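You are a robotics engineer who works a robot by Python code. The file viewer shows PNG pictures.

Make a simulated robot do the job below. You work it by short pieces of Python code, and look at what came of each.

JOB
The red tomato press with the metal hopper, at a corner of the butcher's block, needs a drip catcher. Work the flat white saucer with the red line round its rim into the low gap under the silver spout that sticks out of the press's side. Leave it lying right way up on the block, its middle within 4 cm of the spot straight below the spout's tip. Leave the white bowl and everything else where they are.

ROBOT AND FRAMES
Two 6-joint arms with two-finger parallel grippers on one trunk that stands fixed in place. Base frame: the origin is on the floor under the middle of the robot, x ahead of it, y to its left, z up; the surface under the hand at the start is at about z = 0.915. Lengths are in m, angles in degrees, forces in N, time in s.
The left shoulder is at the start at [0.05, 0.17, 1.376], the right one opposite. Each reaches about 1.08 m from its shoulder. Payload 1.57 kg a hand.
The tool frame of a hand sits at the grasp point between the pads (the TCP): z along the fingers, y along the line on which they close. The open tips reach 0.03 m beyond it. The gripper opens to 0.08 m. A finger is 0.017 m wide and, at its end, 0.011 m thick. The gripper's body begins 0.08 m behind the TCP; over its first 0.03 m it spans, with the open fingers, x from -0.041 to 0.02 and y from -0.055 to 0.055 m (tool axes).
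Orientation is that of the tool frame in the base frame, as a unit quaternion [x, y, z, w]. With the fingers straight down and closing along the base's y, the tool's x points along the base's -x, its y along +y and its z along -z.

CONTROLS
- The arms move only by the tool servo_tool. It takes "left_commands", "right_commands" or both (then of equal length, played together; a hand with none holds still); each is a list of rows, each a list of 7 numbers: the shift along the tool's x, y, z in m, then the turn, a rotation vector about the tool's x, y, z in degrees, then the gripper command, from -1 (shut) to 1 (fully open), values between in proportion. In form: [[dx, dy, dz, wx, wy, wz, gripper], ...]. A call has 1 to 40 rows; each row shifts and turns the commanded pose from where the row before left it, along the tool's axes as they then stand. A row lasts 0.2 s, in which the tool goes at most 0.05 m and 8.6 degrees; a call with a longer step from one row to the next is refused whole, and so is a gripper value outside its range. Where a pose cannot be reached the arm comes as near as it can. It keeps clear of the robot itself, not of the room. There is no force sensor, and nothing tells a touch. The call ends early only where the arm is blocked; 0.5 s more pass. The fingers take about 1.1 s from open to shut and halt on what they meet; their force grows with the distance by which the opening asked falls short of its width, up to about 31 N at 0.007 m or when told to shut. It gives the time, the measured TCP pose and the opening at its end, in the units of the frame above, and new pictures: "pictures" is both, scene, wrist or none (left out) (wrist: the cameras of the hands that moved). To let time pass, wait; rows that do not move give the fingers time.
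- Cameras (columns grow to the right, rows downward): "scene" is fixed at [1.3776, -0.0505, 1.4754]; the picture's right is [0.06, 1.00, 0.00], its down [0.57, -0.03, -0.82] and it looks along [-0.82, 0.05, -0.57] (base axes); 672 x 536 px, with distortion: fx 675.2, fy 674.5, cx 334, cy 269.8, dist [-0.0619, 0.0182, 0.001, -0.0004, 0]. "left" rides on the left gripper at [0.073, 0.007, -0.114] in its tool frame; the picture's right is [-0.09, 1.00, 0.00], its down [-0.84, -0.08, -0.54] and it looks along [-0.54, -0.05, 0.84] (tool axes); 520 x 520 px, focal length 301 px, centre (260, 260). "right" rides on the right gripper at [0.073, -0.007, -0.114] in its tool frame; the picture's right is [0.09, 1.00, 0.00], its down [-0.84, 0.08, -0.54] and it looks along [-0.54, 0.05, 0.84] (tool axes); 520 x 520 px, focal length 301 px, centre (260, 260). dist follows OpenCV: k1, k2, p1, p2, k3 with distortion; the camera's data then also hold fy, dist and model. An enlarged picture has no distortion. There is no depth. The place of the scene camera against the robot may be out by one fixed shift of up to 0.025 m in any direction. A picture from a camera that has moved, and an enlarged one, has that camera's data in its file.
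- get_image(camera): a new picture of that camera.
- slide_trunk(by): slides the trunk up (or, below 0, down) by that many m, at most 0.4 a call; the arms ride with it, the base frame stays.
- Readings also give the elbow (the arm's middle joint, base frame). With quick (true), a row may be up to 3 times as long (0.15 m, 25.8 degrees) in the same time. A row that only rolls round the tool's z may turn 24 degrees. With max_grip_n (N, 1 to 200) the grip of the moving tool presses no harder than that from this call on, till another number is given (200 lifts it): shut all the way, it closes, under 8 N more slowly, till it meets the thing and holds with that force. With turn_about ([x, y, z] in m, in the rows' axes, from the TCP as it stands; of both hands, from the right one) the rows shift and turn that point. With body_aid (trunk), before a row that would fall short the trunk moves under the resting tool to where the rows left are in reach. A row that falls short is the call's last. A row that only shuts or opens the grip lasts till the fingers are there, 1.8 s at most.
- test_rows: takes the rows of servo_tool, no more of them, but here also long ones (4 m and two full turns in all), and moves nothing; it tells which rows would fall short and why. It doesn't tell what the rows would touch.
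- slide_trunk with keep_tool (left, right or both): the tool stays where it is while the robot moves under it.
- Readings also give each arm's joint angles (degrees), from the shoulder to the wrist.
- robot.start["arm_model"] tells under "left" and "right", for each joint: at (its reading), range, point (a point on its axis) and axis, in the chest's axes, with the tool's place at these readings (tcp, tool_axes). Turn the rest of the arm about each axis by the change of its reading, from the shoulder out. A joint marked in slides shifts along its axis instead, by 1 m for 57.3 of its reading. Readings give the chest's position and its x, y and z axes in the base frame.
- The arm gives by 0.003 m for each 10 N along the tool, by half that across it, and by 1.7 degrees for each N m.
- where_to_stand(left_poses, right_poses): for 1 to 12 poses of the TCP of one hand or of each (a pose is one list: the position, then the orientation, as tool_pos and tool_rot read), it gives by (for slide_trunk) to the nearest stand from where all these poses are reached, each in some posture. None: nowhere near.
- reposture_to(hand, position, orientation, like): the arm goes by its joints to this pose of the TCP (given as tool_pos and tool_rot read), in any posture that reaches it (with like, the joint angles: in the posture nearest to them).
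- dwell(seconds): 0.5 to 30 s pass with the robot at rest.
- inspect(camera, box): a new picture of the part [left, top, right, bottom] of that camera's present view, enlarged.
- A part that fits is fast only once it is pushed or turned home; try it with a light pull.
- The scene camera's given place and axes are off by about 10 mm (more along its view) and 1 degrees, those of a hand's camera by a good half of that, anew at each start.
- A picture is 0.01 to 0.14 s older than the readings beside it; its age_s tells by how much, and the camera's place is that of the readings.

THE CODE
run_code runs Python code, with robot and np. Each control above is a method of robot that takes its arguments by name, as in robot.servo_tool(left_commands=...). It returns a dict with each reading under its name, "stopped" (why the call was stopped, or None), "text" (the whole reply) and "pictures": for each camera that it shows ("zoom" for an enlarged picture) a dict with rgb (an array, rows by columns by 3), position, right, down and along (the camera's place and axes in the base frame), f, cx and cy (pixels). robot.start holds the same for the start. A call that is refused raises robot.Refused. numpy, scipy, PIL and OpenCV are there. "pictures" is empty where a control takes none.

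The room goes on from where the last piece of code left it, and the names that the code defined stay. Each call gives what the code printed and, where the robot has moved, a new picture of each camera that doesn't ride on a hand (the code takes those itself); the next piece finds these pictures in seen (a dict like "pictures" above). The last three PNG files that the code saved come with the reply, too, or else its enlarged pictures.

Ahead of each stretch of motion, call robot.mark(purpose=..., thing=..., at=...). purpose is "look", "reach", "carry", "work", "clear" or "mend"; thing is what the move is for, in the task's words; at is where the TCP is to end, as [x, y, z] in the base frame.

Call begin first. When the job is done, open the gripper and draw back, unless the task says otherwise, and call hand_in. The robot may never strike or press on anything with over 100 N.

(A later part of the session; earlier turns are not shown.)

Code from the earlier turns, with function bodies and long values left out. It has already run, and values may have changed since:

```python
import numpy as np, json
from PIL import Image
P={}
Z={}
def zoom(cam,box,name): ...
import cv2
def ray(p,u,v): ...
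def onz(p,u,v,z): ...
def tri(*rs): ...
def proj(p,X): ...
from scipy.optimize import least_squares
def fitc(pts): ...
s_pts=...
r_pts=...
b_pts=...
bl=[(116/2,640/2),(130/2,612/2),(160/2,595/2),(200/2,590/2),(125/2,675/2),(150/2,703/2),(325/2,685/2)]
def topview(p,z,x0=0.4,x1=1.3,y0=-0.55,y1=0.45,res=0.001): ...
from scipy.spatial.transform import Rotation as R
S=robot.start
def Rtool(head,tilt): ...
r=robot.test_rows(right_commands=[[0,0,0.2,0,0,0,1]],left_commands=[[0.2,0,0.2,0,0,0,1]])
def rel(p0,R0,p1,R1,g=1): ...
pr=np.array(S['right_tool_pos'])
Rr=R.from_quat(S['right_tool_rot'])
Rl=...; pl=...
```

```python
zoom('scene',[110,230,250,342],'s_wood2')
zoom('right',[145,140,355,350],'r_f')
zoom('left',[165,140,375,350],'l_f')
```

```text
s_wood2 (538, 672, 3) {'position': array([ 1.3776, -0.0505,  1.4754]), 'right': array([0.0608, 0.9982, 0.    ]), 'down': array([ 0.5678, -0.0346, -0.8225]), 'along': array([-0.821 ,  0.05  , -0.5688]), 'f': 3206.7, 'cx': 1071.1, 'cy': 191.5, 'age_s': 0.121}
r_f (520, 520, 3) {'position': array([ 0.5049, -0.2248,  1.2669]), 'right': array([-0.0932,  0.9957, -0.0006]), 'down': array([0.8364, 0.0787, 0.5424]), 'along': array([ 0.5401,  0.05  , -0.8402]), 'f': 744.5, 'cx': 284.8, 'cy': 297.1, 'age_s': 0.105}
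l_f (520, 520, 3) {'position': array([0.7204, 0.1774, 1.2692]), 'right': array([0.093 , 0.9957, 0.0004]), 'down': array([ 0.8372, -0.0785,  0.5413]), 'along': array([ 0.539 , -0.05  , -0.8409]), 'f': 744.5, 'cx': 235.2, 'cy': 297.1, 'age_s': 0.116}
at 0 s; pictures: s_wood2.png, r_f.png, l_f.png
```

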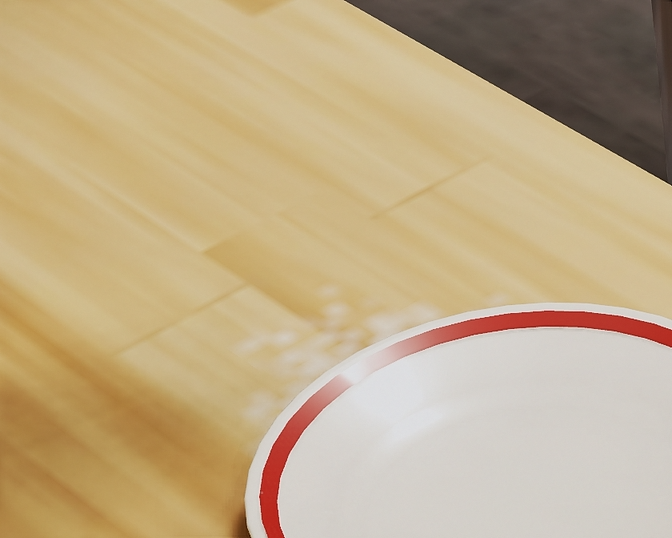

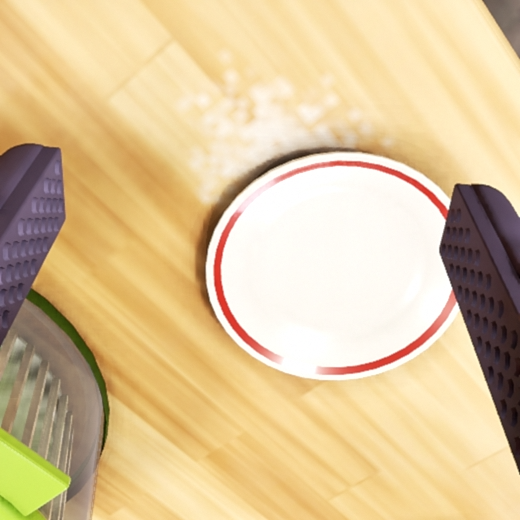

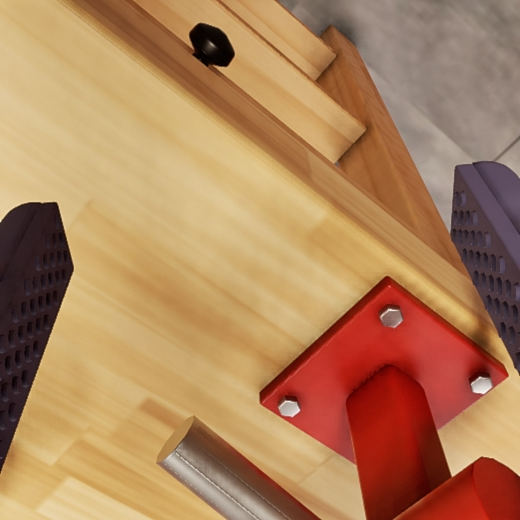

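```python
CAM={'s':'scene','l':'left','r':'right'}
def corr(p,d):
    q=dict(p); Rr_=R.from_rotvec(d[3:6])
    q['position']=np.array(p['position'])+d[:3]
    for k in ('right','down','along'): q[k]=Rr_.apply(p[k])
    return q
def angres(p,uv,X):
    o,d=ray(p,*uv); v=X-o; v=v/np.linalg.norm(v)
    return (v-d)
Z['s_full']=P['scene'];Z['l_full']=P['left'];Z['r_full']=P['right']
table=[ [('s_wood',(388,101)),('l_wood',(266,76))],[('s_wood',(291,178)),('l_wood',(207,182))],
        [('s_wood',(190,262)),('l_wood',(155,275))],[('s_wood',(82,348)),('l_wood',(110,352))],[('s_wood',(598,372)),('l_wood',(462,358))],
        [('s_wood2',(203,252)),('r_wood',(178,239))],[('s_wood2',(248,285)),('r_wood',(226,298))],[('s_wood2',(116,354)),('r_wood',(133,381))],[('s_wood2',(371,217)),('r_wood',(327,205))]]
free={'tip':[('s_spout',(174,195)),('l_spout',(75,224))],
      'bolt':[('s_full',(1147/2,1063/2)),('l_spout',(207,185))],
      'bA':[('r_base',(303,258)),('l_spout',(326,81))],
      'bB':[('r_base',(366,353)),('l_spout',(431,160))],
      'tab':[('s_spin',(472,310)),('r_f',(70,478))]}
def tp(h,x,y):
    return np.array(S[h+'_tool_pos'])+R.from_quat(S[h+'_tool_rot']).apply([x,y,0.03])
w=0.0075
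known=[('s_lf',(119,446),tp('left',-w,-.04)),('s_lf',(507,436),tp('left',-w,.04)),('s_lf',(480,400),tp('left',w,.04)),
       ('s_rf',(169,463),tp('right',-w,-.04)),('s_rf',(183,430),tp('right',w,-.04)),('s_rf',(536,454),tp('right',-w,.04)),
       ('l_f',(57,203),tp('left',w,-.04)),('l_f',(73,268),tp('left',-w,-.04)),('l_f',(456,166),tp('left',w,.04)),('l_f',(451,232),tp('left',-w,.04)),
       ('r_f',(60,149),tp('right',w,-.04)),('r_f',(65,216),tp('right',-w,-.04)),('r_f',(456,184),tp('right',w,.04)),('r_f',(440,250),tp('right',-w,.04))]
def resid(x,verbose=False):
    D={'s':x[0:6],'l':x[6:12],'r':x[12:18]}; zt=x[18]; sc=x[19:23]; bw=x[23:27]
    C={k:corr(v,D[k[0]]) for k,v in Z.items()}
    out=[D['s'][:3]/0.012,D['s'][3:]/0.012,D['l'][:3]/0.004,D['l'][3:]/0.007,D['r'][:3]/0.004,D['r'][3:]/0.007,[(zt-0.915)/0.005]]
    for (a,ua),(b,ub) in table:
        out.append((onz(C[a],*ua,zt)-onz(C[b],*ub,zt))[:2]/0.0015)
    for k,obs in free.items():
        X,e=tri(*[ray(C[a],*u) for a,u in obs])
        for a,u in obs: out.append(angres(C[a],u,X)/0.002)
        if verbose: print(k,X,np.array(e))
    for a,u,X in known: out.append(angres(C[a],u,X)/(0.0015 if a[0]=='s' else 0.005))
    for a,pts in (('s_saucer',s_pts),('r_saucer',r_pts)):
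        out.append([(np.linalg.norm(onz(C[a],*q,sc[2])[:2]-sc[:2])-sc[3])/0.002 for q in pts])
    for a,pts in (('s_bowl',b_pts),('l_full',bl)):
        out.append([(np.linalg.norm(onz(C[a],*q,bw[2])[:2]-bw[:2])-bw[3])/0.002 for q in pts])
    if verbose: print(D,'\ntable',zt,'saucer',sc,'bowl',bw)
    return np.concatenate([np.ravel(o) for o in out])
x0=np.r_[np.zeros(18),0.915,0.705,-0.175,0.935,0.07,1.0,-0.05,0.98,0.07]
sol=least_squares(resid,x0,x_scale=0.01); rr=resid(sol.x,True); print(np.sqrt((rr**2).mean()),np.abs(rr).max())
print('sd',np.sqrt(np.diag(np.linalg.inv(sol.jac.T@sol.jac)))[18:])
for t in (10,15,20,25):
    zz=pr[2]+0.22*(1-np.cos(np.radians(t)))
    Rt=Rtool(52,t); a=np.array([0.65,-0.245,zz]); u=np.array([0.614,0.789,0])
    rows=[rel(pr,Rr,a,Rt)]+[rel(a,Rt,a+u*0.02,Rt)]*24
    lrows=[rel(pl,Rl,[0.5,0.27,pl[2]],Rl)]+[[0]*6+[1]]*24
    print(t,robot.test_rows(right_commands=rows,left_commands=lrows)['text'])
```

```text
tip [0.9427 0.1228 1.029 ] [0.0014 0.0014]
bolt [1.0155 0.1743 0.9309] [0.001 0.001]
bA [0.9636 0.2337 0.9212] [0.0002 0.0002]
bB [1.0181 0.2872 0.9205] [0. 0.]
tab [ 0.7459 -0.2843  1.0529] [0.0002 0.0002]
{'s': array([-0.0176,  0.0023, -0.0112, -0.0095, -0.0031,  0.0193]), 'l': array([ 0.0029, -0.0039, -0.006 , -0.0081, -0.0002, -0.0067]), 'r': array([ 0.0061,  0.0056,  0.0001,  0.0049, -0.0049,  0.0011])} 
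table 0.9131393611678054 saucer [ 0.7132 -0.1692  0.9319  0.0702] bowl [ 1.0034 -0.056   0.9817  0.0678]
0.49043397559008745 1.995698487378128
sd [0.0011 0.0011 0.001  0.0011 0.0004 0.0014 0.0015 0.0015 0.0006]
10 right hand would fall short: row 23, 24, 25 (row 23: joint 2, 3 at its end (1 is at the shoulder); short by 0.01 m and 0.0 degrees; no clear posture reaches the last pose from here; with body_aid the robot looks for a place from which the rows are in reach)
15 right hand would fall short: row 24, 25 (row 24: joint 2, 3 at its end (1 is at the shoulder); short by 0.009 m and 0.0 degrees; no clear posture reaches the last pose from here; with body_aid the robot looks for a place from which the rows are in reach)
20 right hand would fall short: row 1, 25 (row 1: the arm can't take that pose from this posture; short by 0.061 m and 44.0 degrees; no clear posture reaches the last pose from here; with body_aid the robot looks for a place from which the rows are in reach)
25 right hand would fall short: row 1 (row 1: the arm can't take that pose from this posture; short by 0.071 m and 52.0 degrees; no clear posture reaches the last pose from here; with body_aid the robot looks for a place from which the rows are in reach)
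at 0 s; pictures: scene
```

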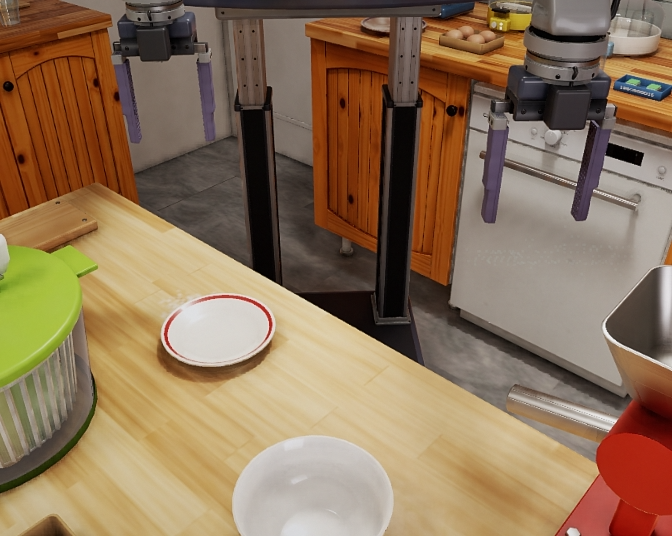

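```python
saucer=np.array([0.7132,-0.1692]); tipxy=np.array([0.9427,0.1228])
goal=tipxy-0.005*np.array([0.707,0.707])
u2=(goal-saucer)/np.linalg.norm(goal-saucer); head=np.degrees(np.arctan2(u2[1],u2[0])); TILT=15
startxy=saucer-0.088*u2
print(head,startxy)
def rows_from(p0,R0,poses):
    rows=[];p=np.array(p0);Rc=R0
    for p1,R1 in poses:
        rows.append([float(v) for v in rel(p,Rc,p1,R1)]); p=np.array(p1);Rc=R1
    return rows
N=11
ss=[3*(i/N)**2-2*(i/N)**3 for i in range(1,N+1)]
rp=[];lp=[]
for s in ss:
    t=TILT*s
    rp.append((np.r_[pr[:2]+(startxy-pr[:2])*s,pr[2]+0.22*(1-np.cos(np.radians(t)))],Rtool(head*s,t)))
    lp.append((pl+np.array([-0.15,0,0])*s,Rl))
rr_=rows_from(pr,Rr,rp); lr_=rows_from(pl,Rl,lp)
t=robot.test_rows(right_commands=rr_,left_commands=lr_); print(t['text'])
if 'short' not in t['text']:
    robot.mark(purpose='reach',thing='flat white saucer with the red line round its rim',at=[float(startxy[0]),float(startxy[1]),0.95])
    r=robot.servo_tool(right_commands=rr_,left_commands=lr_,pictures='both'); print(r['text'])
    M1=r
    for c in ('right','left'):
        p=r['pictures'][c]; Z[c[0]+'_m1']=p
        Image.fromarray(p['rgb']).resize((1040,1040),Image.LANCZOS).save(f'{c}1.png')
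```

```text
51.927125806955274 [ 0.6589 -0.2385]
every row is in reach
time_s: 2.9
left_tool_pos: [0.642, 0.1702, 1.1555]
left_tool_rot: [-0.001, 1.0, 0.0, -0.001]
left_width: 0.0799
left_joint angles: [0.0, 0.0, 4.6, 6.4, 0.0, -90.0, 0.0]
left_elbow: [0.5415, 0.1688, 1.3753]
right_tool_pos: [0.6575, -0.2392, 1.1625]
right_tool_rot: [-0.435, 0.891, 0.057, 0.119]
right_width: 0.0798
right_joint angles: [11.2, 0.0, 5.2, 5.2, 13.5, -83.1, -64.0]
right_elbow: [0.5224, -0.2645, 1.3759]
left joints allow a turn about the tool's z of: [170.0, -170.0]
right joints allow a turn about the tool's z of: [230.0, -100.0]
trunk travel left (down, up): [-0.881, 0.089]
chest position: [0.001, 0.0001, 1.3748]
chest axes: [[1.0, 0.0, -0.0006], [0.0, 1.0, 0.0001], [0.0006, -0.0001, 1.0]]
at 3 s; pictures: scene, right1.png, left1.png
```

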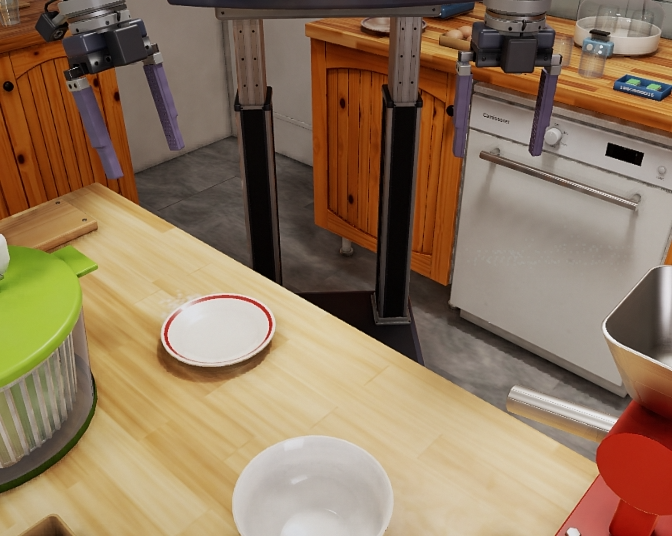

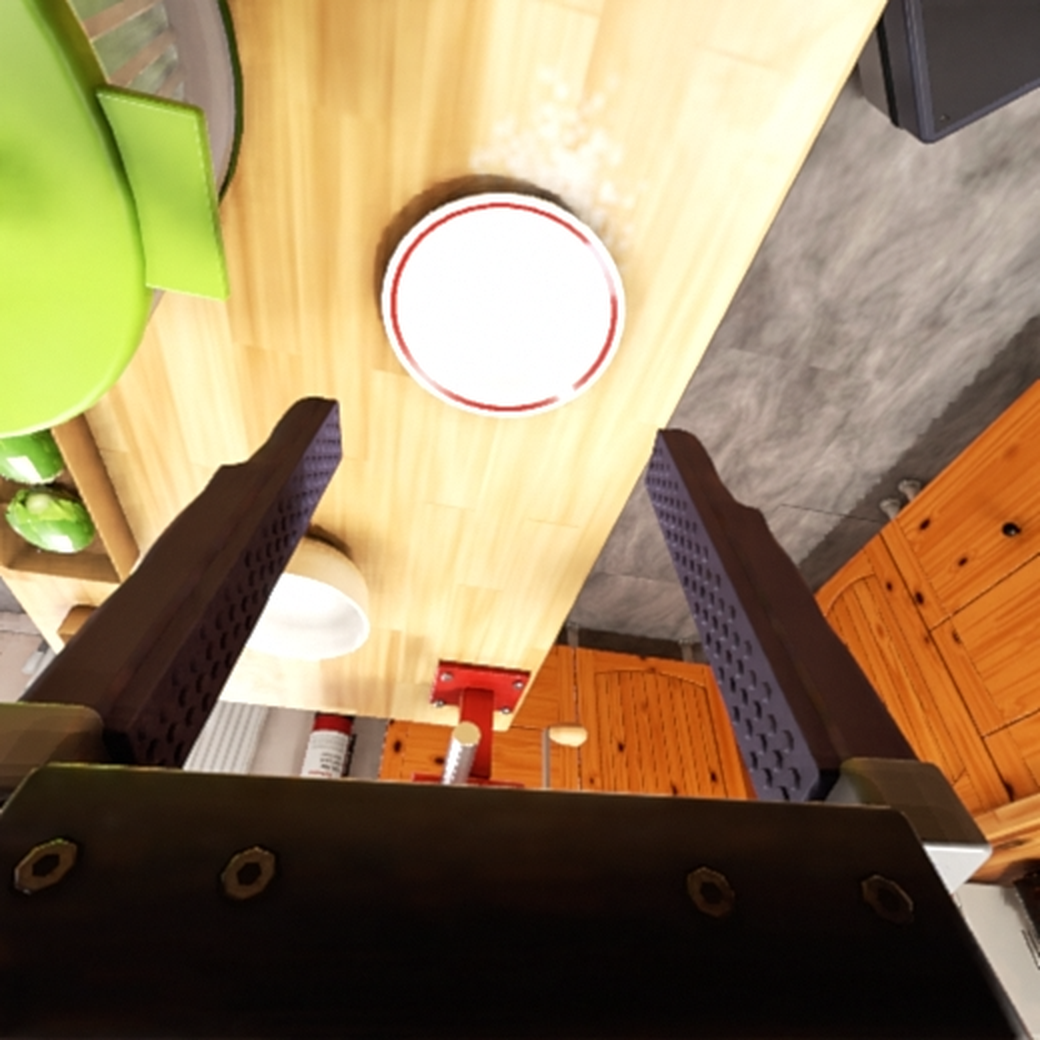

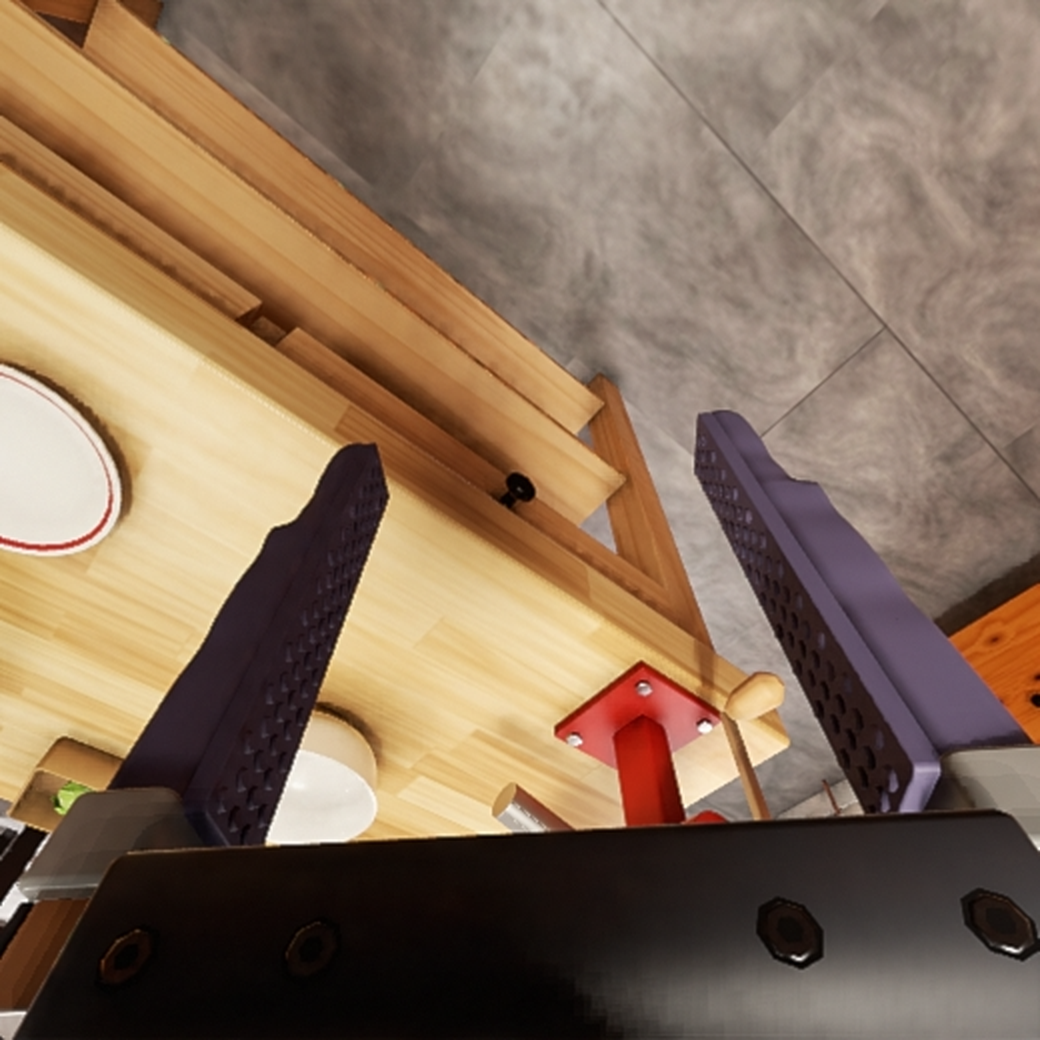

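```python
zoom('right',[175,75,325,225],'r1_saucer')
zoom('right',[185,235,345,395],'r1_lane')
zoom('left',[235,300,395,460],'l1_spout')
```

```text
r1_saucer (520, 520, 3) {'position': array([ 0.5999, -0.3223,  1.2522]), 'right': array([-0.8394,  0.5429, -0.0255]), 'down': array([0.3487, 0.574 , 0.7409]), 'along': array([ 0.417 ,  0.6131, -0.6712]), 'f': 1042.3, 'cx': 294.7, 'cy': 641.3, 'age_s': 0.104}
r1_lane (520, 520, 3) {'position': array([ 0.5999, -0.3223,  1.2522]), 'right': array([-0.8394,  0.5429, -0.0255]), 'down': array([0.3487, 0.574 , 0.7409]), 'along': array([ 0.417 ,  0.6131, -0.6712]), 'f': 977.2, 'cx': 243.8, 'cy': 81.2, 'age_s': 0.104}
l1_spout (520, 520, 3) {'position': array([0.5697, 0.1767, 1.2686]), 'right': array([0.092 , 0.9958, 0.0005]), 'down': array([ 0.8383, -0.0777,  0.5396]), 'along': array([ 0.5374, -0.0491, -0.8419]), 'f': 977.2, 'cx': 81.2, 'cy': -130.0, 'age_s': 0.115}
at 3 s; pictures: r1_saucer.png, r1_lane.png, l1_spout.png
```

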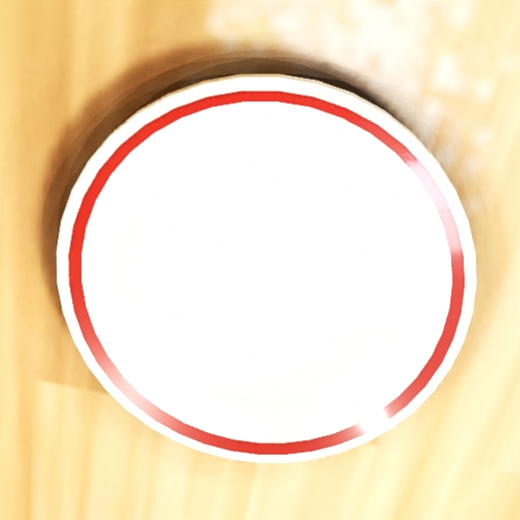

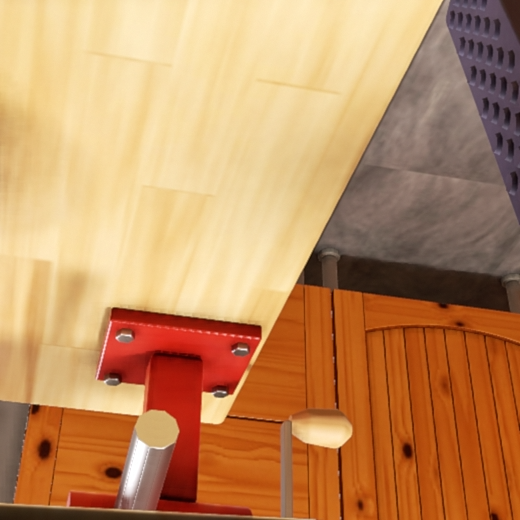

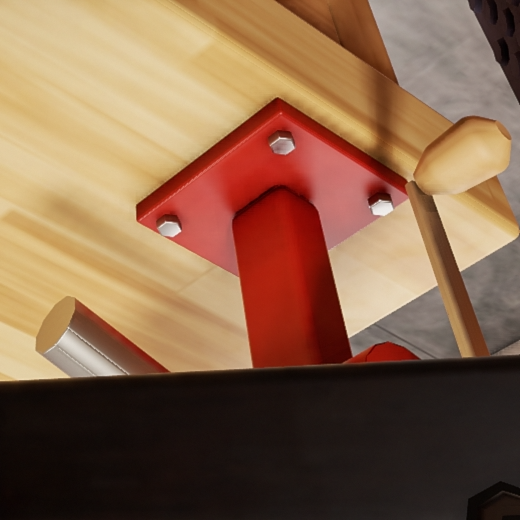

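```python
def corr(p,d,key=None):
    # errors are fixed in each camera's own axes
    B=np.stack([p['right'],p['down'],p['along']],1)
    q=dict(p); Rr_=R.from_rotvec(B@d[3:6])
    q['position']=np.array(p['position'])+B@d[:3]
    for k in ('right','down','along'): q[k]=Rr_.apply(p[k])
    return q
r1_pts=[(57,262),(68,203),(103,142),(160,97),(215,78),(262,74),(330,84),(390,116),(440,168),(470,230),(477,282),(462,347),(420,407),(355,448),(275,463),(200,451),(135,416),(85,361),(63,308)]
l1_pts=[(20/2,368/2),(60/2,395/2),(100/2,440/2),(121/2,490/2),(113/2,527/2),(80/2,549/2),(40/2,554/2)]
table=[ [('s_wood',(388,101)),('l_wood',(266,76)),('r1_lane',(340,93))],[('s_wood',(291,178)),('l_wood',(207,182)),('r1_lane',(257,81))],
        [('s_wood',(190,262)),('l_wood',(155,275)),('r1_lane',(171,65))],[('s_wood',(82,348)),('l_wood',(110,352)),('r1_lane',(86,52))],
        [('s_wood',(598,372)),('l_wood',(462,358)),('r1_lane',(216,195))],[('s_wood',(500,466)),('r1_lane',(143,186))],
        [('s_wood2',(203,252)),('r_wood',(178,239))],[('s_wood2',(248,285)),('r_wood',(226,298))],[('s_wood2',(116,354)),('r_wood',(133,381))],[('s_wood2',(371,217)),('r_wood',(327,205))]]
free={'tip':[('s_spout',(174,195)),('l_spout',(75,224)),('r1_lane',(157,428)),('l1_spout',(55,324))],
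      'bolt':[('s_full',(1147/2,1063/2)),('l_spout',(207,185)),('r1_lane',(125,337)),('l1_spout',(169,227))],
      'bA':[('r_base',(304,264)),('l_spout',(326,81)),('r1_lane',(240,351)),('l1_spout',(282,144))],
      'bB':[('r_base',(366,359)),('l_spout',(431,160)),('r1_lane',(220,392)),('l1_spout',(381,206))],
      'tab':[('s_spin',(472,310)),('r_f',(70,478)),('r_m1',(227/2,297/2))],
      'tab2':[('s_spin',(338,218)),('r_m1',(202/2,110/2))],
      'plateA':[('l_spout',(323,40)),('r1_lane',(261,332)),('l1_spout',(279,105))],
      'plateB':[('l_spout',(174,178)),('r1_lane',(111,315)),('l1_spout',(138,217))],
      'crank':[('r1_lane',(322,427)),('l1_spout',(463,155))]}
def resid(x,verbose=False):
    D={'s':x[0:6],'l':x[6:12],'r':x[12:18]}; zt=x[18]; sc=x[19:23]; bw=x[23:27]
    C={k:corr(v,D[k[0]]) for k,v in Z.items()}
    out=[D['s'][:3]/0.012,D['s'][3:]/0.012,D['l'][:3]/0.004,D['l'][3:]/0.007,D['r'][:3]/0.004,D['r'][3:]/0.007,[(zt-0.915)/0.005]]
    for obs in table:
        Q=np.array([onz(C[a],*u,zt)[:2] for a,u in obs]); out.append((Q-Q.mean(0))/0.001)
    for k,obs in free.items():
        X,e=tri(*[ray(C[a],*u) for a,u in obs])
        for a,u in obs: out.append(angres(C[a],u,X)/0.002)
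        if verbose: print(k,X,np.array(e))
    for a,u,X in known: out.append(angres(C[a],u,X)/(0.0015 if a[0]=='s' else 0.005))
    for a,pts in (('s_saucer',s_pts),('r_saucer',r_pts),('r1_saucer',r1_pts),('l_m1',l1_pts)):
        out.append([(np.linalg.norm(onz(C[a],*q,sc[2])[:2]-sc[:2])-sc[3])/0.002 for q in pts])
    for a,pts in (('s_bowl',b_pts),('l_full',bl)):
        out.append([(np.linalg.norm(onz(C[a],*q,bw[2])[:2]-bw[:2])-bw[3])/0.002 for q in pts])
    if verbose: print(D,'\ntable',zt,'saucer',sc,'bowl',bw)
    return np.concatenate([np.ravel(o) for o in out])
sol=least_squares(resid,x0,x_scale=0.01); rr=resid(sol.x,True); print(np.sqrt((rr**2).mean()),np.abs(rr).max())
print('sd',np.sqrt(np.diag(np.linalg.inv(sol.jac.T@sol.jac)))[18:])
DD={'s':sol.x[0:6],'l':sol.x[6:12],'r':sol.x[12:18]}
cs=corr(Z['s_spout'],DD['s'])
for z in (1.12,1.15,1.18,1.21): print('hopper corner',onz(cs,447,5,z))
```

```text
tip [0.9442 0.1226 1.0287] [0.0019 0.0014 0.0001 0.0009]
bolt [1.018  0.1733 0.9304] [0.0015 0.0002 0.0016 0.0007]
bA [0.9609 0.2329 0.928 ] [0.001  0.0003 0.001  0.0003]
bB [1.0143 0.2856 0.9273] [0.0006 0.0006 0.0006 0.0003]
tab [ 0.7477 -0.2842  1.0535] [0.0002 0.0009 0.0008]
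tab2 [ 0.7062 -0.3256  1.054 ] [0.0005 0.0005]
plateA [0.9435 0.2329 0.9186] [0.0007 0.0003 0.0006]
plateB [1.0212 0.1568 0.9196] [0.0003 0.0003 0.0002]
crank [0.9361 0.3082 0.9626] [0.0008 0.0008]
{'s': array([-0.0029,  0.0029,  0.0194,  0.0011, -0.0159, -0.0038]), 'l': array([-0.0038, -0.0015,  0.0055, -0.0073, -0.0095,  0.0021]), 'r': array([ 0.005 ,  0.0056,  0.001 , -0.0059,  0.0062,  0.0001])} 
table 0.9134841205547074 saucer [ 0.7128 -0.1683  0.932   0.0706] bowl [ 1.0051 -0.0572  0.9823  0.0679]
0.5027014670114015 1.7077123685011741
sd [0.0008 0.0005 0.0006 0.0008 0.0003 0.0011 0.0012 0.0013 0.0006]
hopper corner [0.9652 0.1771 1.12  ]
hopper corner [1.0001 0.1569 1.15  ]
hopper corner [1.035  0.1368 1.18  ]
hopper corner [1.0699 0.1167 1.21  ]
at 3 s; pictures: none, as the robot has not moved
```

```python
by=0.950-M1['right_tool_pos'][2]
r=robot.slide_trunk(by=float(by)); print(r['text']); M2=r
p=robot.get_image(camera='right')['pictures']['right']; Z['r_m2']=p
Image.fromarray(p['rgb']).resize((1040,1040),Image.LANCZOS).save('right2.png')
zoom('scene',[110,245,290,389],'s2')
```

```text
time_s: 5.7
left_tool_pos: [0.642, 0.1684, 0.9427]
left_tool_rot: [-0.001, 1.0, 0.0, -0.001]
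left_width: 0.0799
left_joint angles: [0.0, 0.0, 4.6, 6.4, 0.0, -90.0, 0.0]
left_elbow: [0.5427, 0.169, 1.164]
right_tool_pos: [0.657, -0.239, 0.9507]
right_tool_rot: [-0.434, 0.891, 0.057, 0.118]
right_width: 0.0798
right_joint angles: [11.2, 0.0, 5.2, 5.2, 13.5, -83.1, -64.0]
right_elbow: [0.5245, -0.2637, 1.1645]
trunk travel left (down, up): [-0.669, 0.301]
chest position: [0.0004, -0.0004, 1.1641]
chest axes: [[1.0, 0.0, -0.0005], [0.0, 1.0, 0.0002], [0.0005, -0.0002, 1.0]]
s2 (538, 672, 3) {'position': array([ 1.3776, -0.0505,  1.4754]), 'right': array([0.0608, 0.9982, 0.    ]), 'down': array([ 0.5678, -0.0346, -0.8225]), 'along': array([-0.821 ,  0.05  , -0.5688]), 'f': 2497.4, 'cx': 834.7, 'cy': 92.9, 'age_s': 0.103}
at 6 s; pictures: scene, right2.png, s2.png
```

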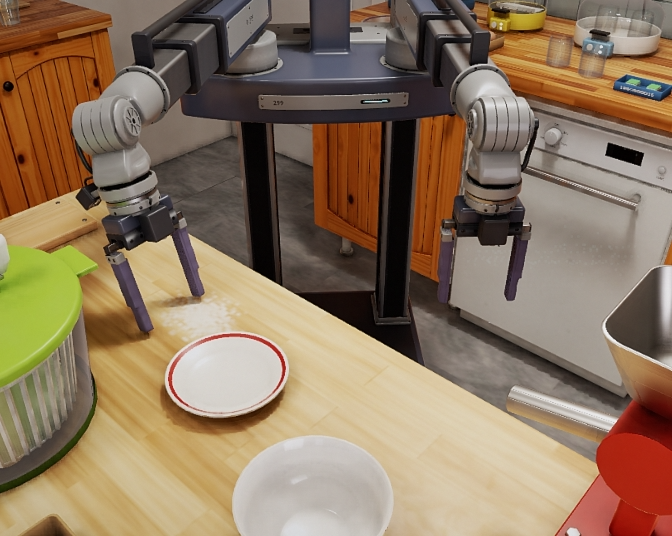

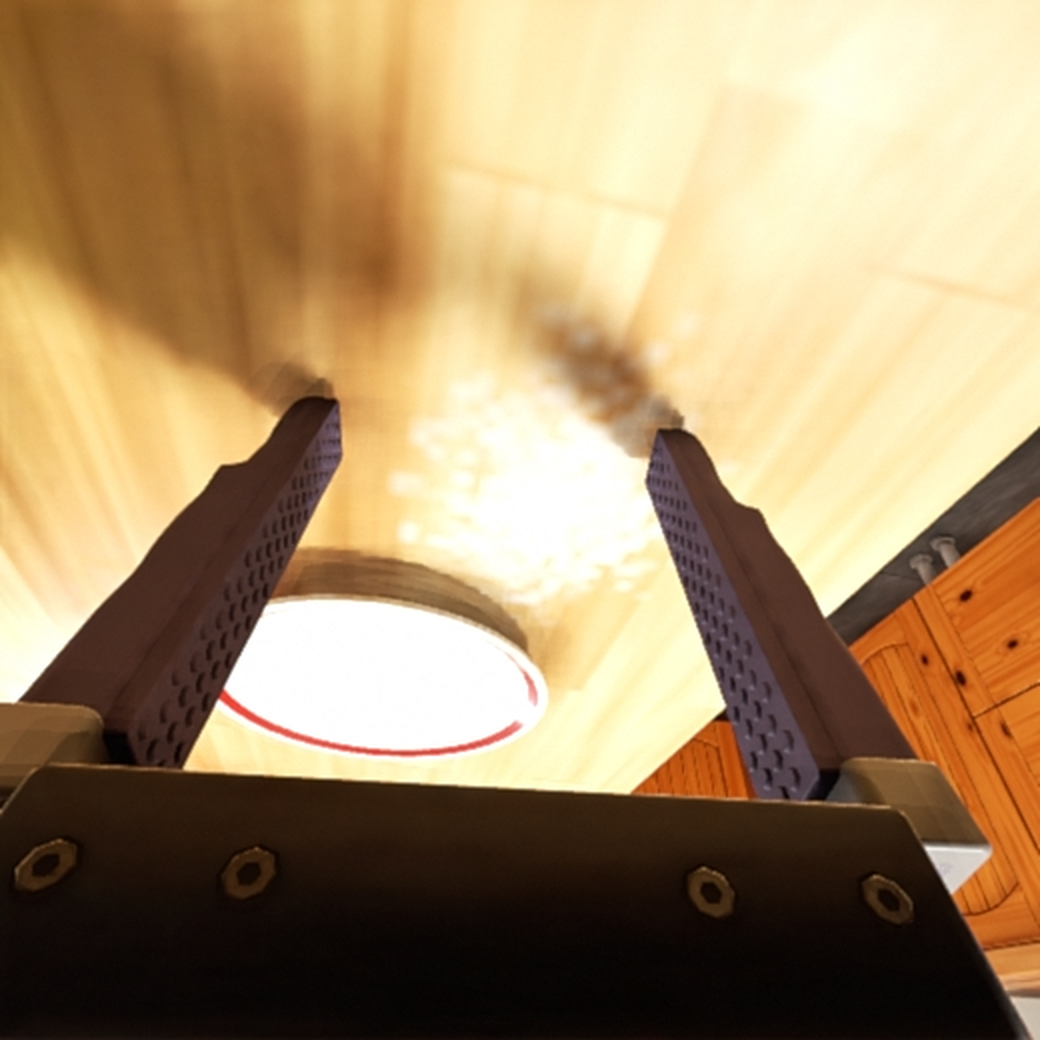

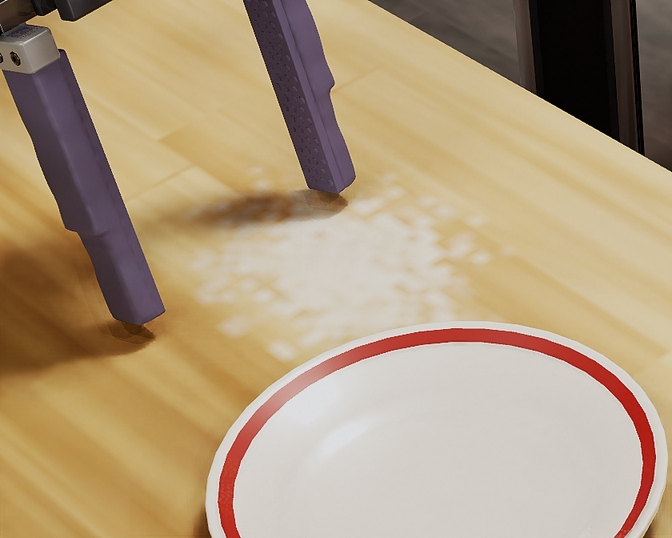

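```python
zoom('scene',[150,310,305,434],'s2_saucer')
zoom('right',[100,255,290,445],'r2_saucer')
now=robot.get_image(camera='scene')['pictures']['scene']
d=np.abs(now['rgb'].astype(int)-P['scene']['rgb'].astype(int)).max(2)
Image.fromarray(np.clip(d*3,0,255).astype(np.uint8)).save('diff.png')
Image.fromarray(Z['s2_saucer']['rgb']).save('s2_saucer.png')
```

```text
s2_saucer (538, 672, 3) {'position': array([ 1.3776, -0.0505,  1.4754]), 'right': array([0.0608, 0.9982, 0.    ]), 'down': array([ 0.5678, -0.0346, -0.8225]), 'along': array([-0.821 ,  0.05  , -0.5688]), 'f': 2898.4, 'cx': 796.0, 'cy': -173.0, 'age_s': 0.103}
r2_saucer (520, 520, 3) {'position': array([ 0.6009, -0.3219,  1.0397]), 'right': array([-0.8385,  0.5444, -0.0265]), 'down': array([0.3485, 0.5729, 0.7418]), 'along': array([ 0.419 ,  0.6127, -0.6701]), 'f': 822.9, 'cx': 437.9, 'cy': 13.7, 'age_s': 0.087}
at 6 s; pictures: r2_saucer.png, diff.png, s2_saucer.png
```

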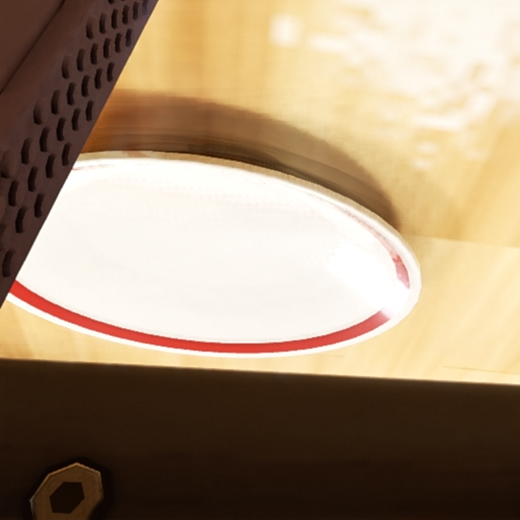

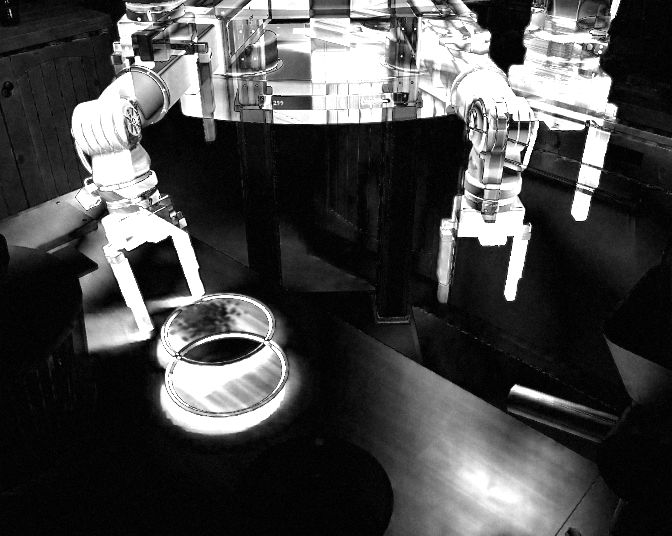

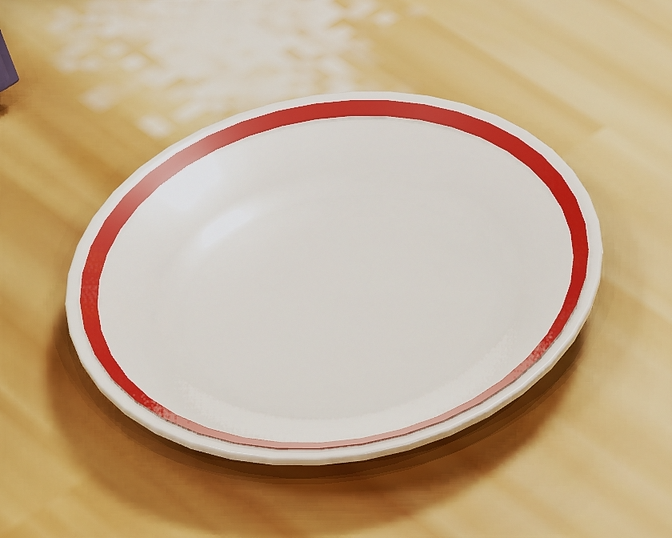

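```python
s2_pts=[(65,308),(75,255),(110,198),(175,145),(260,108),(370,91),(450,99),(520,126),(575,174),(603,245),(592,305),(545,375),(470,428),(390,456),(310,465),(220,456),(140,423),(88,372)]
r2_pts=[(85,154),(140,151),(220,159),(300,180),(370,215),(410,250),(421,283),(405,316),(350,343),(280,355),(200,354),(120,344),(50,323),(10,302)]
for nm,pts in (('s2_saucer',s2_pts),('r2_saucer',r2_pts)):
    c=corr(Z[nm],DD[nm[0]])
    for z in (0.929,0.932,0.935): print(nm,z,fitc([onz(c,*q,z) for q in pts]))
# table height check from the low view
c2=corr(Z['r_m2'],DD['r']); c0=corr(Z['r_wood'],DD['r']); cs2=corr(Z['s_wood2'],DD['s'])
print(tri(ray(c2,668/2,217/2),ray(c0,226,298),ray(cs2,248,285)))
print(tri(ray(c2,727/2,87/2),ray(c0,178,239),ray(cs2,203,252)))
print(tri(ray(c2,443/2,165/2),ray(c0,133,381),ray(cs2,116,354)))
# spinner's base and block's edge
cS=corr(P['scene'],DD['s'])
print('spinner',fitc([onz(cS,u/2,v/2,0.92) for u,v in [(183,745),(194,790),(185,845),(150,893),(90,942),(20,978)]]))
print('edge',[onz(cS,u/2,v/2,0.9135) for u,v in [(300,422),(566,572),(850,733),(1190,932)]])
```

```text
s2_saucer 0.929 (array([ 0.7892, -0.1515,  0.0712]), np.float64(0.0007690738895330812))
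s2_saucer 0.932 (array([ 0.7924, -0.1509,  0.0708]), np.float64(0.0007647448554921471))
s2_saucer 0.935 (array([ 0.7957, -0.1504,  0.0704]), np.float64(0.0007604158214230827))
r2_saucer 0.929 (array([ 0.8091, -0.1431,  0.0754]), np.float64(0.0014746881964581432))
r2_saucer 0.932 (array([ 0.8036, -0.1477,  0.0734]), np.float64(0.0014358811157806212))
r2_saucer 0.935 (array([ 0.7981, -0.1522,  0.0714]), np.float64(0.0013970740342909432))
(array([ 0.6034, -0.2595,  0.9143]), [np.float64(0.0012158469583804456), np.float64(0.0009666225967804657), np.float64(0.0006896870330693017)])
(array([ 0.5863, -0.275 ,  0.9146]), [np.float64(0.0015593015694287207), np.float64(0.0010178840994918281), np.float64(0.0009488992367200968)])
(array([ 0.6353, -0.2912,  0.9143]), [np.float64(0.001243589279041012), np.float64(0.0013031113306847153), np.float64(0.00024705508156777785)])
spinner (array([ 0.8391, -0.403 ,  0.1105]), np.float64(0.0014291320435878968))
edge [array([ 0.381 , -0.3152,  0.9135]), array([ 0.6043, -0.0917,  0.9135]), array([0.7763, 0.0791, 0.9135]), array([0.9329, 0.2287, 0.9135])]
at 6 s; pictures: none, as the robot has not moved
```

```python
from scipy.interpolate import CubicHermiteSpline, PchipInterpolator
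sau=np.array([0.794,-0.151]); tipxy=np.array([0.9442,0.1226]); goal=tipxy-0.005*np.array([0.707,0.707]); DC=0.0723
def box(x0,x1,y0,y1,z0,z1,st=0.005):
    g=np.meshgrid(*[np.linspace(a,b,max(2,int((b-a)/st)+1)) for a,b in ((x0,x1),(y0,y1),(z0,z1))]); return np.stack([k.ravel() for k in g],1)
HAND={'fing':np.vstack([box(-.009,.009,.04,.056,-.08,.03),box(-.009,.009,-.056,-.04,-.08,.03)]),
      'body':np.vstack([box(-.041,.02,-.057,.057,-.11,-.08),box(-.041,.03,-.05,.05,-.15,-.11)]),
      'cam':box(.03,.105,-.032,.018,-.15,-.095)}
e1=np.array([.7071,.7071]);e2=np.array([.7071,-.7071])
def d_tab(X):
    q=X[:,:2]-np.array([0.727,-0.305]); a=np.maximum(np.abs(q@e1)-0.03,0); b=np.maximum(np.maximum(-(q@e2),q@e2-0.05),0); c=np.maximum(np.abs(X[:,2]-1.05)-0.005,0)
    return np.sqrt(a*a+b*b+c*c).min()
def d_cyl(X,c,r,zt):
    a=np.maximum(np.linalg.norm(X[:,:2]-c,axis=1)-r,0); b=np.maximum(X[:,2]-zt,0); return np.hypot(a,b).min()
def d_spout(X):
    A=np.array([0.9442,0.1226,1.0287]);B=np.array([1.011,0.188,1.052]); t=np.clip((X-A)@(B-A)/((B-A)@(B-A)),0,1)
    return (np.linalg.norm(X-A-t[:,None]*(B-A),axis=1)-0.012).min()
def clear(xy,h,z=0.9507):
    Rt=Rtool(h,TILT); X=np.vstack([Rt.apply(v) for v in HAND.values()])+np.r_[xy,z]
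    return d_tab(X),d_cyl(X,np.array([0.836,-0.407]),0.118,1.065),d_cyl(X,np.array([1.005,-0.057]),0.069,0.983),d_spout(X)
U=lambda a: np.array([np.cos(np.radians(a)),np.sin(np.radians(a))])
# path of the saucer's middle
def make(h0,d0):
    mid=np.array([0.8545,-0.018])
    pts=np.array([sau,mid,goal]); s=np.r_[0,np.cumsum(np.linalg.norm(np.diff(pts,axis=0),axis=1))]
    cs_=CubicHermiteSpline(s,pts,np.array([U(d0),U(65),U(50)]))
    hs=PchipInterpolator([-0.02,0,0.03,0.075,0.13,s[-1]],[h0,h0,h0+9,52,55,50])
    return cs_,hs,s[-1]
cs_,hs,L=make(33,52)
for s in np.linspace(0,L,22):
    c=cs_(s); dv=cs_(s,1); h=float(hs(s)); xy=c-DC*U(h)
    print(f'{s:.3f}',c,f'dir {np.degrees(np.arctan2(dv[1],dv[0])):.0f} head {h:.0f}',xy,np.array(clear(xy,h)),f'bowl {np.linalg.norm(c-[1.005,-0.057]):.3f} edge {(c[0]-c[1]-0.697)/1.414:.3f}')
p_now=np.array(M2['right_tool_pos']); 
c0_=sau-DC*U(33)
La=np.linalg.norm(c0_-p_now[:2])
ap=CubicHermiteSpline([0,La],[p_now[:2],c0_],[U(42),U(30)])
ah=PchipInterpolator([0,0.75*La,La],[52,34,33])
for s in np.linspace(0,La,9):
    xy=ap(s);h=float(ah(s)); n=U(h+90)
    gaps=[np.linalg.norm(xy+0.0141*U(h)+k*0.04*n-sau)-0.0706 for k in (1,-1)]
    print(f'{s:.3f}',xy,f'{h:.0f}',np.array(clear(xy,h)),np.array(gaps))
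```

```text
0.000 [ 0.794 -0.151] dir 52 head 33 [ 0.7334 -0.1904] [0.0294 0.0626 0.215  0.3288] bowl 0.231 edge 0.175
0.015 [ 0.8025 -0.1391] dir 57 head 36 [ 0.7443 -0.182 ] [0.0288 0.0609 0.1986 0.3183] bowl 0.219 edge 0.173
0.029 [ 0.8099 -0.1266] dir 61 head 42 [ 0.756  -0.1748] [0.0321 0.0579 0.1796 0.3102] bowl 0.207 edge 0.169
0.044 [ 0.8165 -0.1135] dir 65 head 46 [ 0.766  -0.1653] [0.0374 0.0609 0.1623 0.3003] bowl 0.197 edge 0.165
0.059 [ 0.8224 -0.1001] dir 67 head 49 [ 0.7753 -0.155 ] [0.0296 0.0606 0.1455 0.2899] bowl 0.188 edge 0.159
0.073 [ 0.8279 -0.0864] dir 69 head 52 [ 0.7832 -0.1432] [0.0267 0.058  0.1303 0.2778] bowl 0.180 edge 0.154
0.088 [ 0.8331 -0.0725] dir 70 head 53 [ 0.7897 -0.1303] [0.029  0.0613 0.1171 0.2643] bowl 0.173 edge 0.148
0.103 [ 0.8382 -0.0586] dir 70 head 54 [ 0.7958 -0.1172] [0.0371 0.0667 0.1045 0.2505] bowl 0.167 edge 0.141
0.117 [ 0.8433 -0.0447] dir 69 head 55 [ 0.8017 -0.1038] [0.0488 0.0742 0.093  0.2364] bowl 0.162 edge 0.135
0.132 [ 0.8488 -0.0309] dir 67 head 55 [ 0.8073 -0.0902] [0.062  0.0835 0.0825 0.2221] bowl 0.158 edge 0.129
0.147 [ 0.8547 -0.0175] dir 65 head 55 [ 0.8133 -0.0767] [0.0758 0.0936 0.0727 0.2077] bowl 0.155 edge 0.124
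0.161 [ 0.8611 -0.0043] dir 64 head 55 [ 0.8196 -0.0635] [0.0898 0.1039 0.0635 0.1932] bowl 0.153 edge 0.119
0.176 [0.8677 0.0089] dir 63 head 55 [ 0.8262 -0.0503] [0.1039 0.1146 0.0551 0.1787] bowl 0.152 edge 0.114
0.191 [0.8747 0.0218] dir 61 head 55 [ 0.833  -0.0372] [0.1182 0.1257 0.0478 0.1641] bowl 0.152 edge 0.110
0.205 [0.8819 0.0347] dir 60 head 55 [ 0.84   -0.0243] [0.1325 0.1371 0.0416 0.1495] bowl 0.153 edge 0.106
0.220 [0.8894 0.0473] dir 59 head 54 [ 0.8473 -0.0114] [0.1469 0.1487 0.037  0.1348] bowl 0.156 edge 0.103
0.235 [0.8972 0.0598] dir 57 head 54 [0.8547 0.0014] [0.1614 0.1607 0.0339 0.1202] bowl 0.159 edge 0.099
0.249 [0.9053 0.0721] dir 56 head 53 [0.8623 0.014 ] [0.1759 0.173  0.0326 0.1055] bowl 0.163 edge 0.096
0.264 [0.9137 0.0842] dir 55 head 53 [0.8701 0.0266] [0.1904 0.1855 0.033  0.0909] bowl 0.168 edge 0.094
0.279 [0.9224 0.0961] dir 53 head 52 [0.878 0.039] [0.2049 0.1983 0.0342 0.0763] bowl 0.174 edge 0.091
0.293 [0.9314 0.1077] dir 52 head 51 [0.886  0.0514] [0.2195 0.2114 0.0357 0.0617] bowl 0.180 edge 0.090
0.308 [0.9407 0.1191] dir 50 head 50 [0.8942 0.0637] [0.2341 0.2248 0.0375 0.0472] bowl 0.187 edge 0.088
0.000 [ 0.657 -0.239] 52 [0.0351 0.0695 0.2883 0.431 ] [0.0976 0.0697]
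0.011 [ 0.6656 -0.2317] 47 [0.0365 0.069  0.2811 0.4186] [0.0838 0.0616]
0.023 [ 0.6747 -0.225 ] 43 [0.0362 0.0681 0.2735 0.4039] [0.0704 0.0534]
0.034 [ 0.6841 -0.2187] 40 [0.034  0.0669 0.2654 0.3895] [0.0572 0.045 ]
0.045 [ 0.6938 -0.2128] 37 [0.0325 0.0657 0.2567 0.3759] [0.0446 0.0364]
0.057 [ 0.7036 -0.2071] 35 [0.0314 0.0647 0.2473 0.3631] [0.0324 0.0275]
0.068 [ 0.7136 -0.2015] 34 [0.0306 0.0638 0.237  0.3512] [0.021  0.0182]
0.079 [ 0.7235 -0.196 ] 33 [0.03   0.0631 0.2261 0.3398] [0.0102 0.009 ]
0.091 [ 0.7334 -0.1904] 33 [0.0294 0.0626 0.215  0.3288] [0. 0.]
at 6 s; pictures: none, as the robot has not moved
```

```python
R_now=R.from_quat(M2['right_tool_rot']); zc=p_now[2]
sa=[0.008,0.024,0.044,0.062,0.076,0.087]
sp=[0.006,0.017,0.030,0.046,0.064,0.082,0.097,0.108,0.113]
poses=[(np.r_[ap(s),zc],Rtool(float(ah(s)),TILT)) for s in sa]
def pushpose(s,cs_=cs_,hs=hs):
    h=float(hs(s)); return (np.r_[cs_(s)-DC*U(h),zc],Rtool(h,TILT))
poses+=[pushpose(s) for s in sp]
rest=[pushpose(s) for s in np.linspace(0.13,L,10)]
allrows=rows_from(p_now,R_now,poses+rest)
t=robot.test_rows(right_commands=allrows); print(t['text'])
if 'short' not in t['text']:
    robot.mark(purpose='work',thing='flat white saucer with the red line round its rim',at=[float(v) for v in rest[-1][0]])
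    r=robot.servo_tool(right_commands=allrows[:len(poses)],pictures='both'); print(r['text']); M3=r
    print('wanted',poses[-1][0],'saucer wanted',cs_(sp[-1]))
    p=r['pictures']['right']; Z['r_m3']=p
    Image.fromarray(p['rgb']).resize((1040,1040),Image.LANCZOS).save('right3.png')
    zoom('scene',[200,330,420,506],'s3')
```

```text
every row is in reach
time_s: 9.2
left_tool_pos: [0.6423, 0.1686, 0.9425]
left_tool_rot: [-0.001, 1.0, 0.0, -0.001]
left_width: 0.0799
left_joint angles: [0.0, 0.0, 4.6, 6.4, 0.0, -90.0, 0.0]
left_elbow: [0.5427, 0.169, 1.164]
right_tool_pos: [0.8005, -0.1079, 0.9504]
right_tool_rot: [-0.454, 0.882, 0.06, 0.114]
right_width: 0.0798
right_joint angles: [-1.3, 0.0, 9.1, 9.1, 12.0, -81.2, -54.1]
right_elbow: [0.6672, -0.154, 1.1629]
right joints allow a turn about the tool's z of: [220.0, -110.0]
trunk travel left (down, up): [-0.669, 0.301]
chest position: [0.0006, -0.0002, 1.164]
chest axes: [[1.0, 0.0, -0.0007], [0.0, 1.0, 0.0], [0.0007, 0.0, 1.0]]
wanted [ 0.8    -0.1077  0.9507] saucer wanted [ 0.8418 -0.0488]
s3 (538, 672, 3) {'position': array([ 1.3776, -0.0505,  1.4754]), 'right': array([0.0608, 0.9982, 0.    ]), 'down': array([ 0.5678, -0.0346, -0.8225]), 'along': array([-0.821 ,  0.05  , -0.5688]), 'f': 2037.1, 'cx': 409.0, 'cy': -182.0, 'age_s': 0.095}
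at 9 s; pictures: scene, right3.png, s3.png
```

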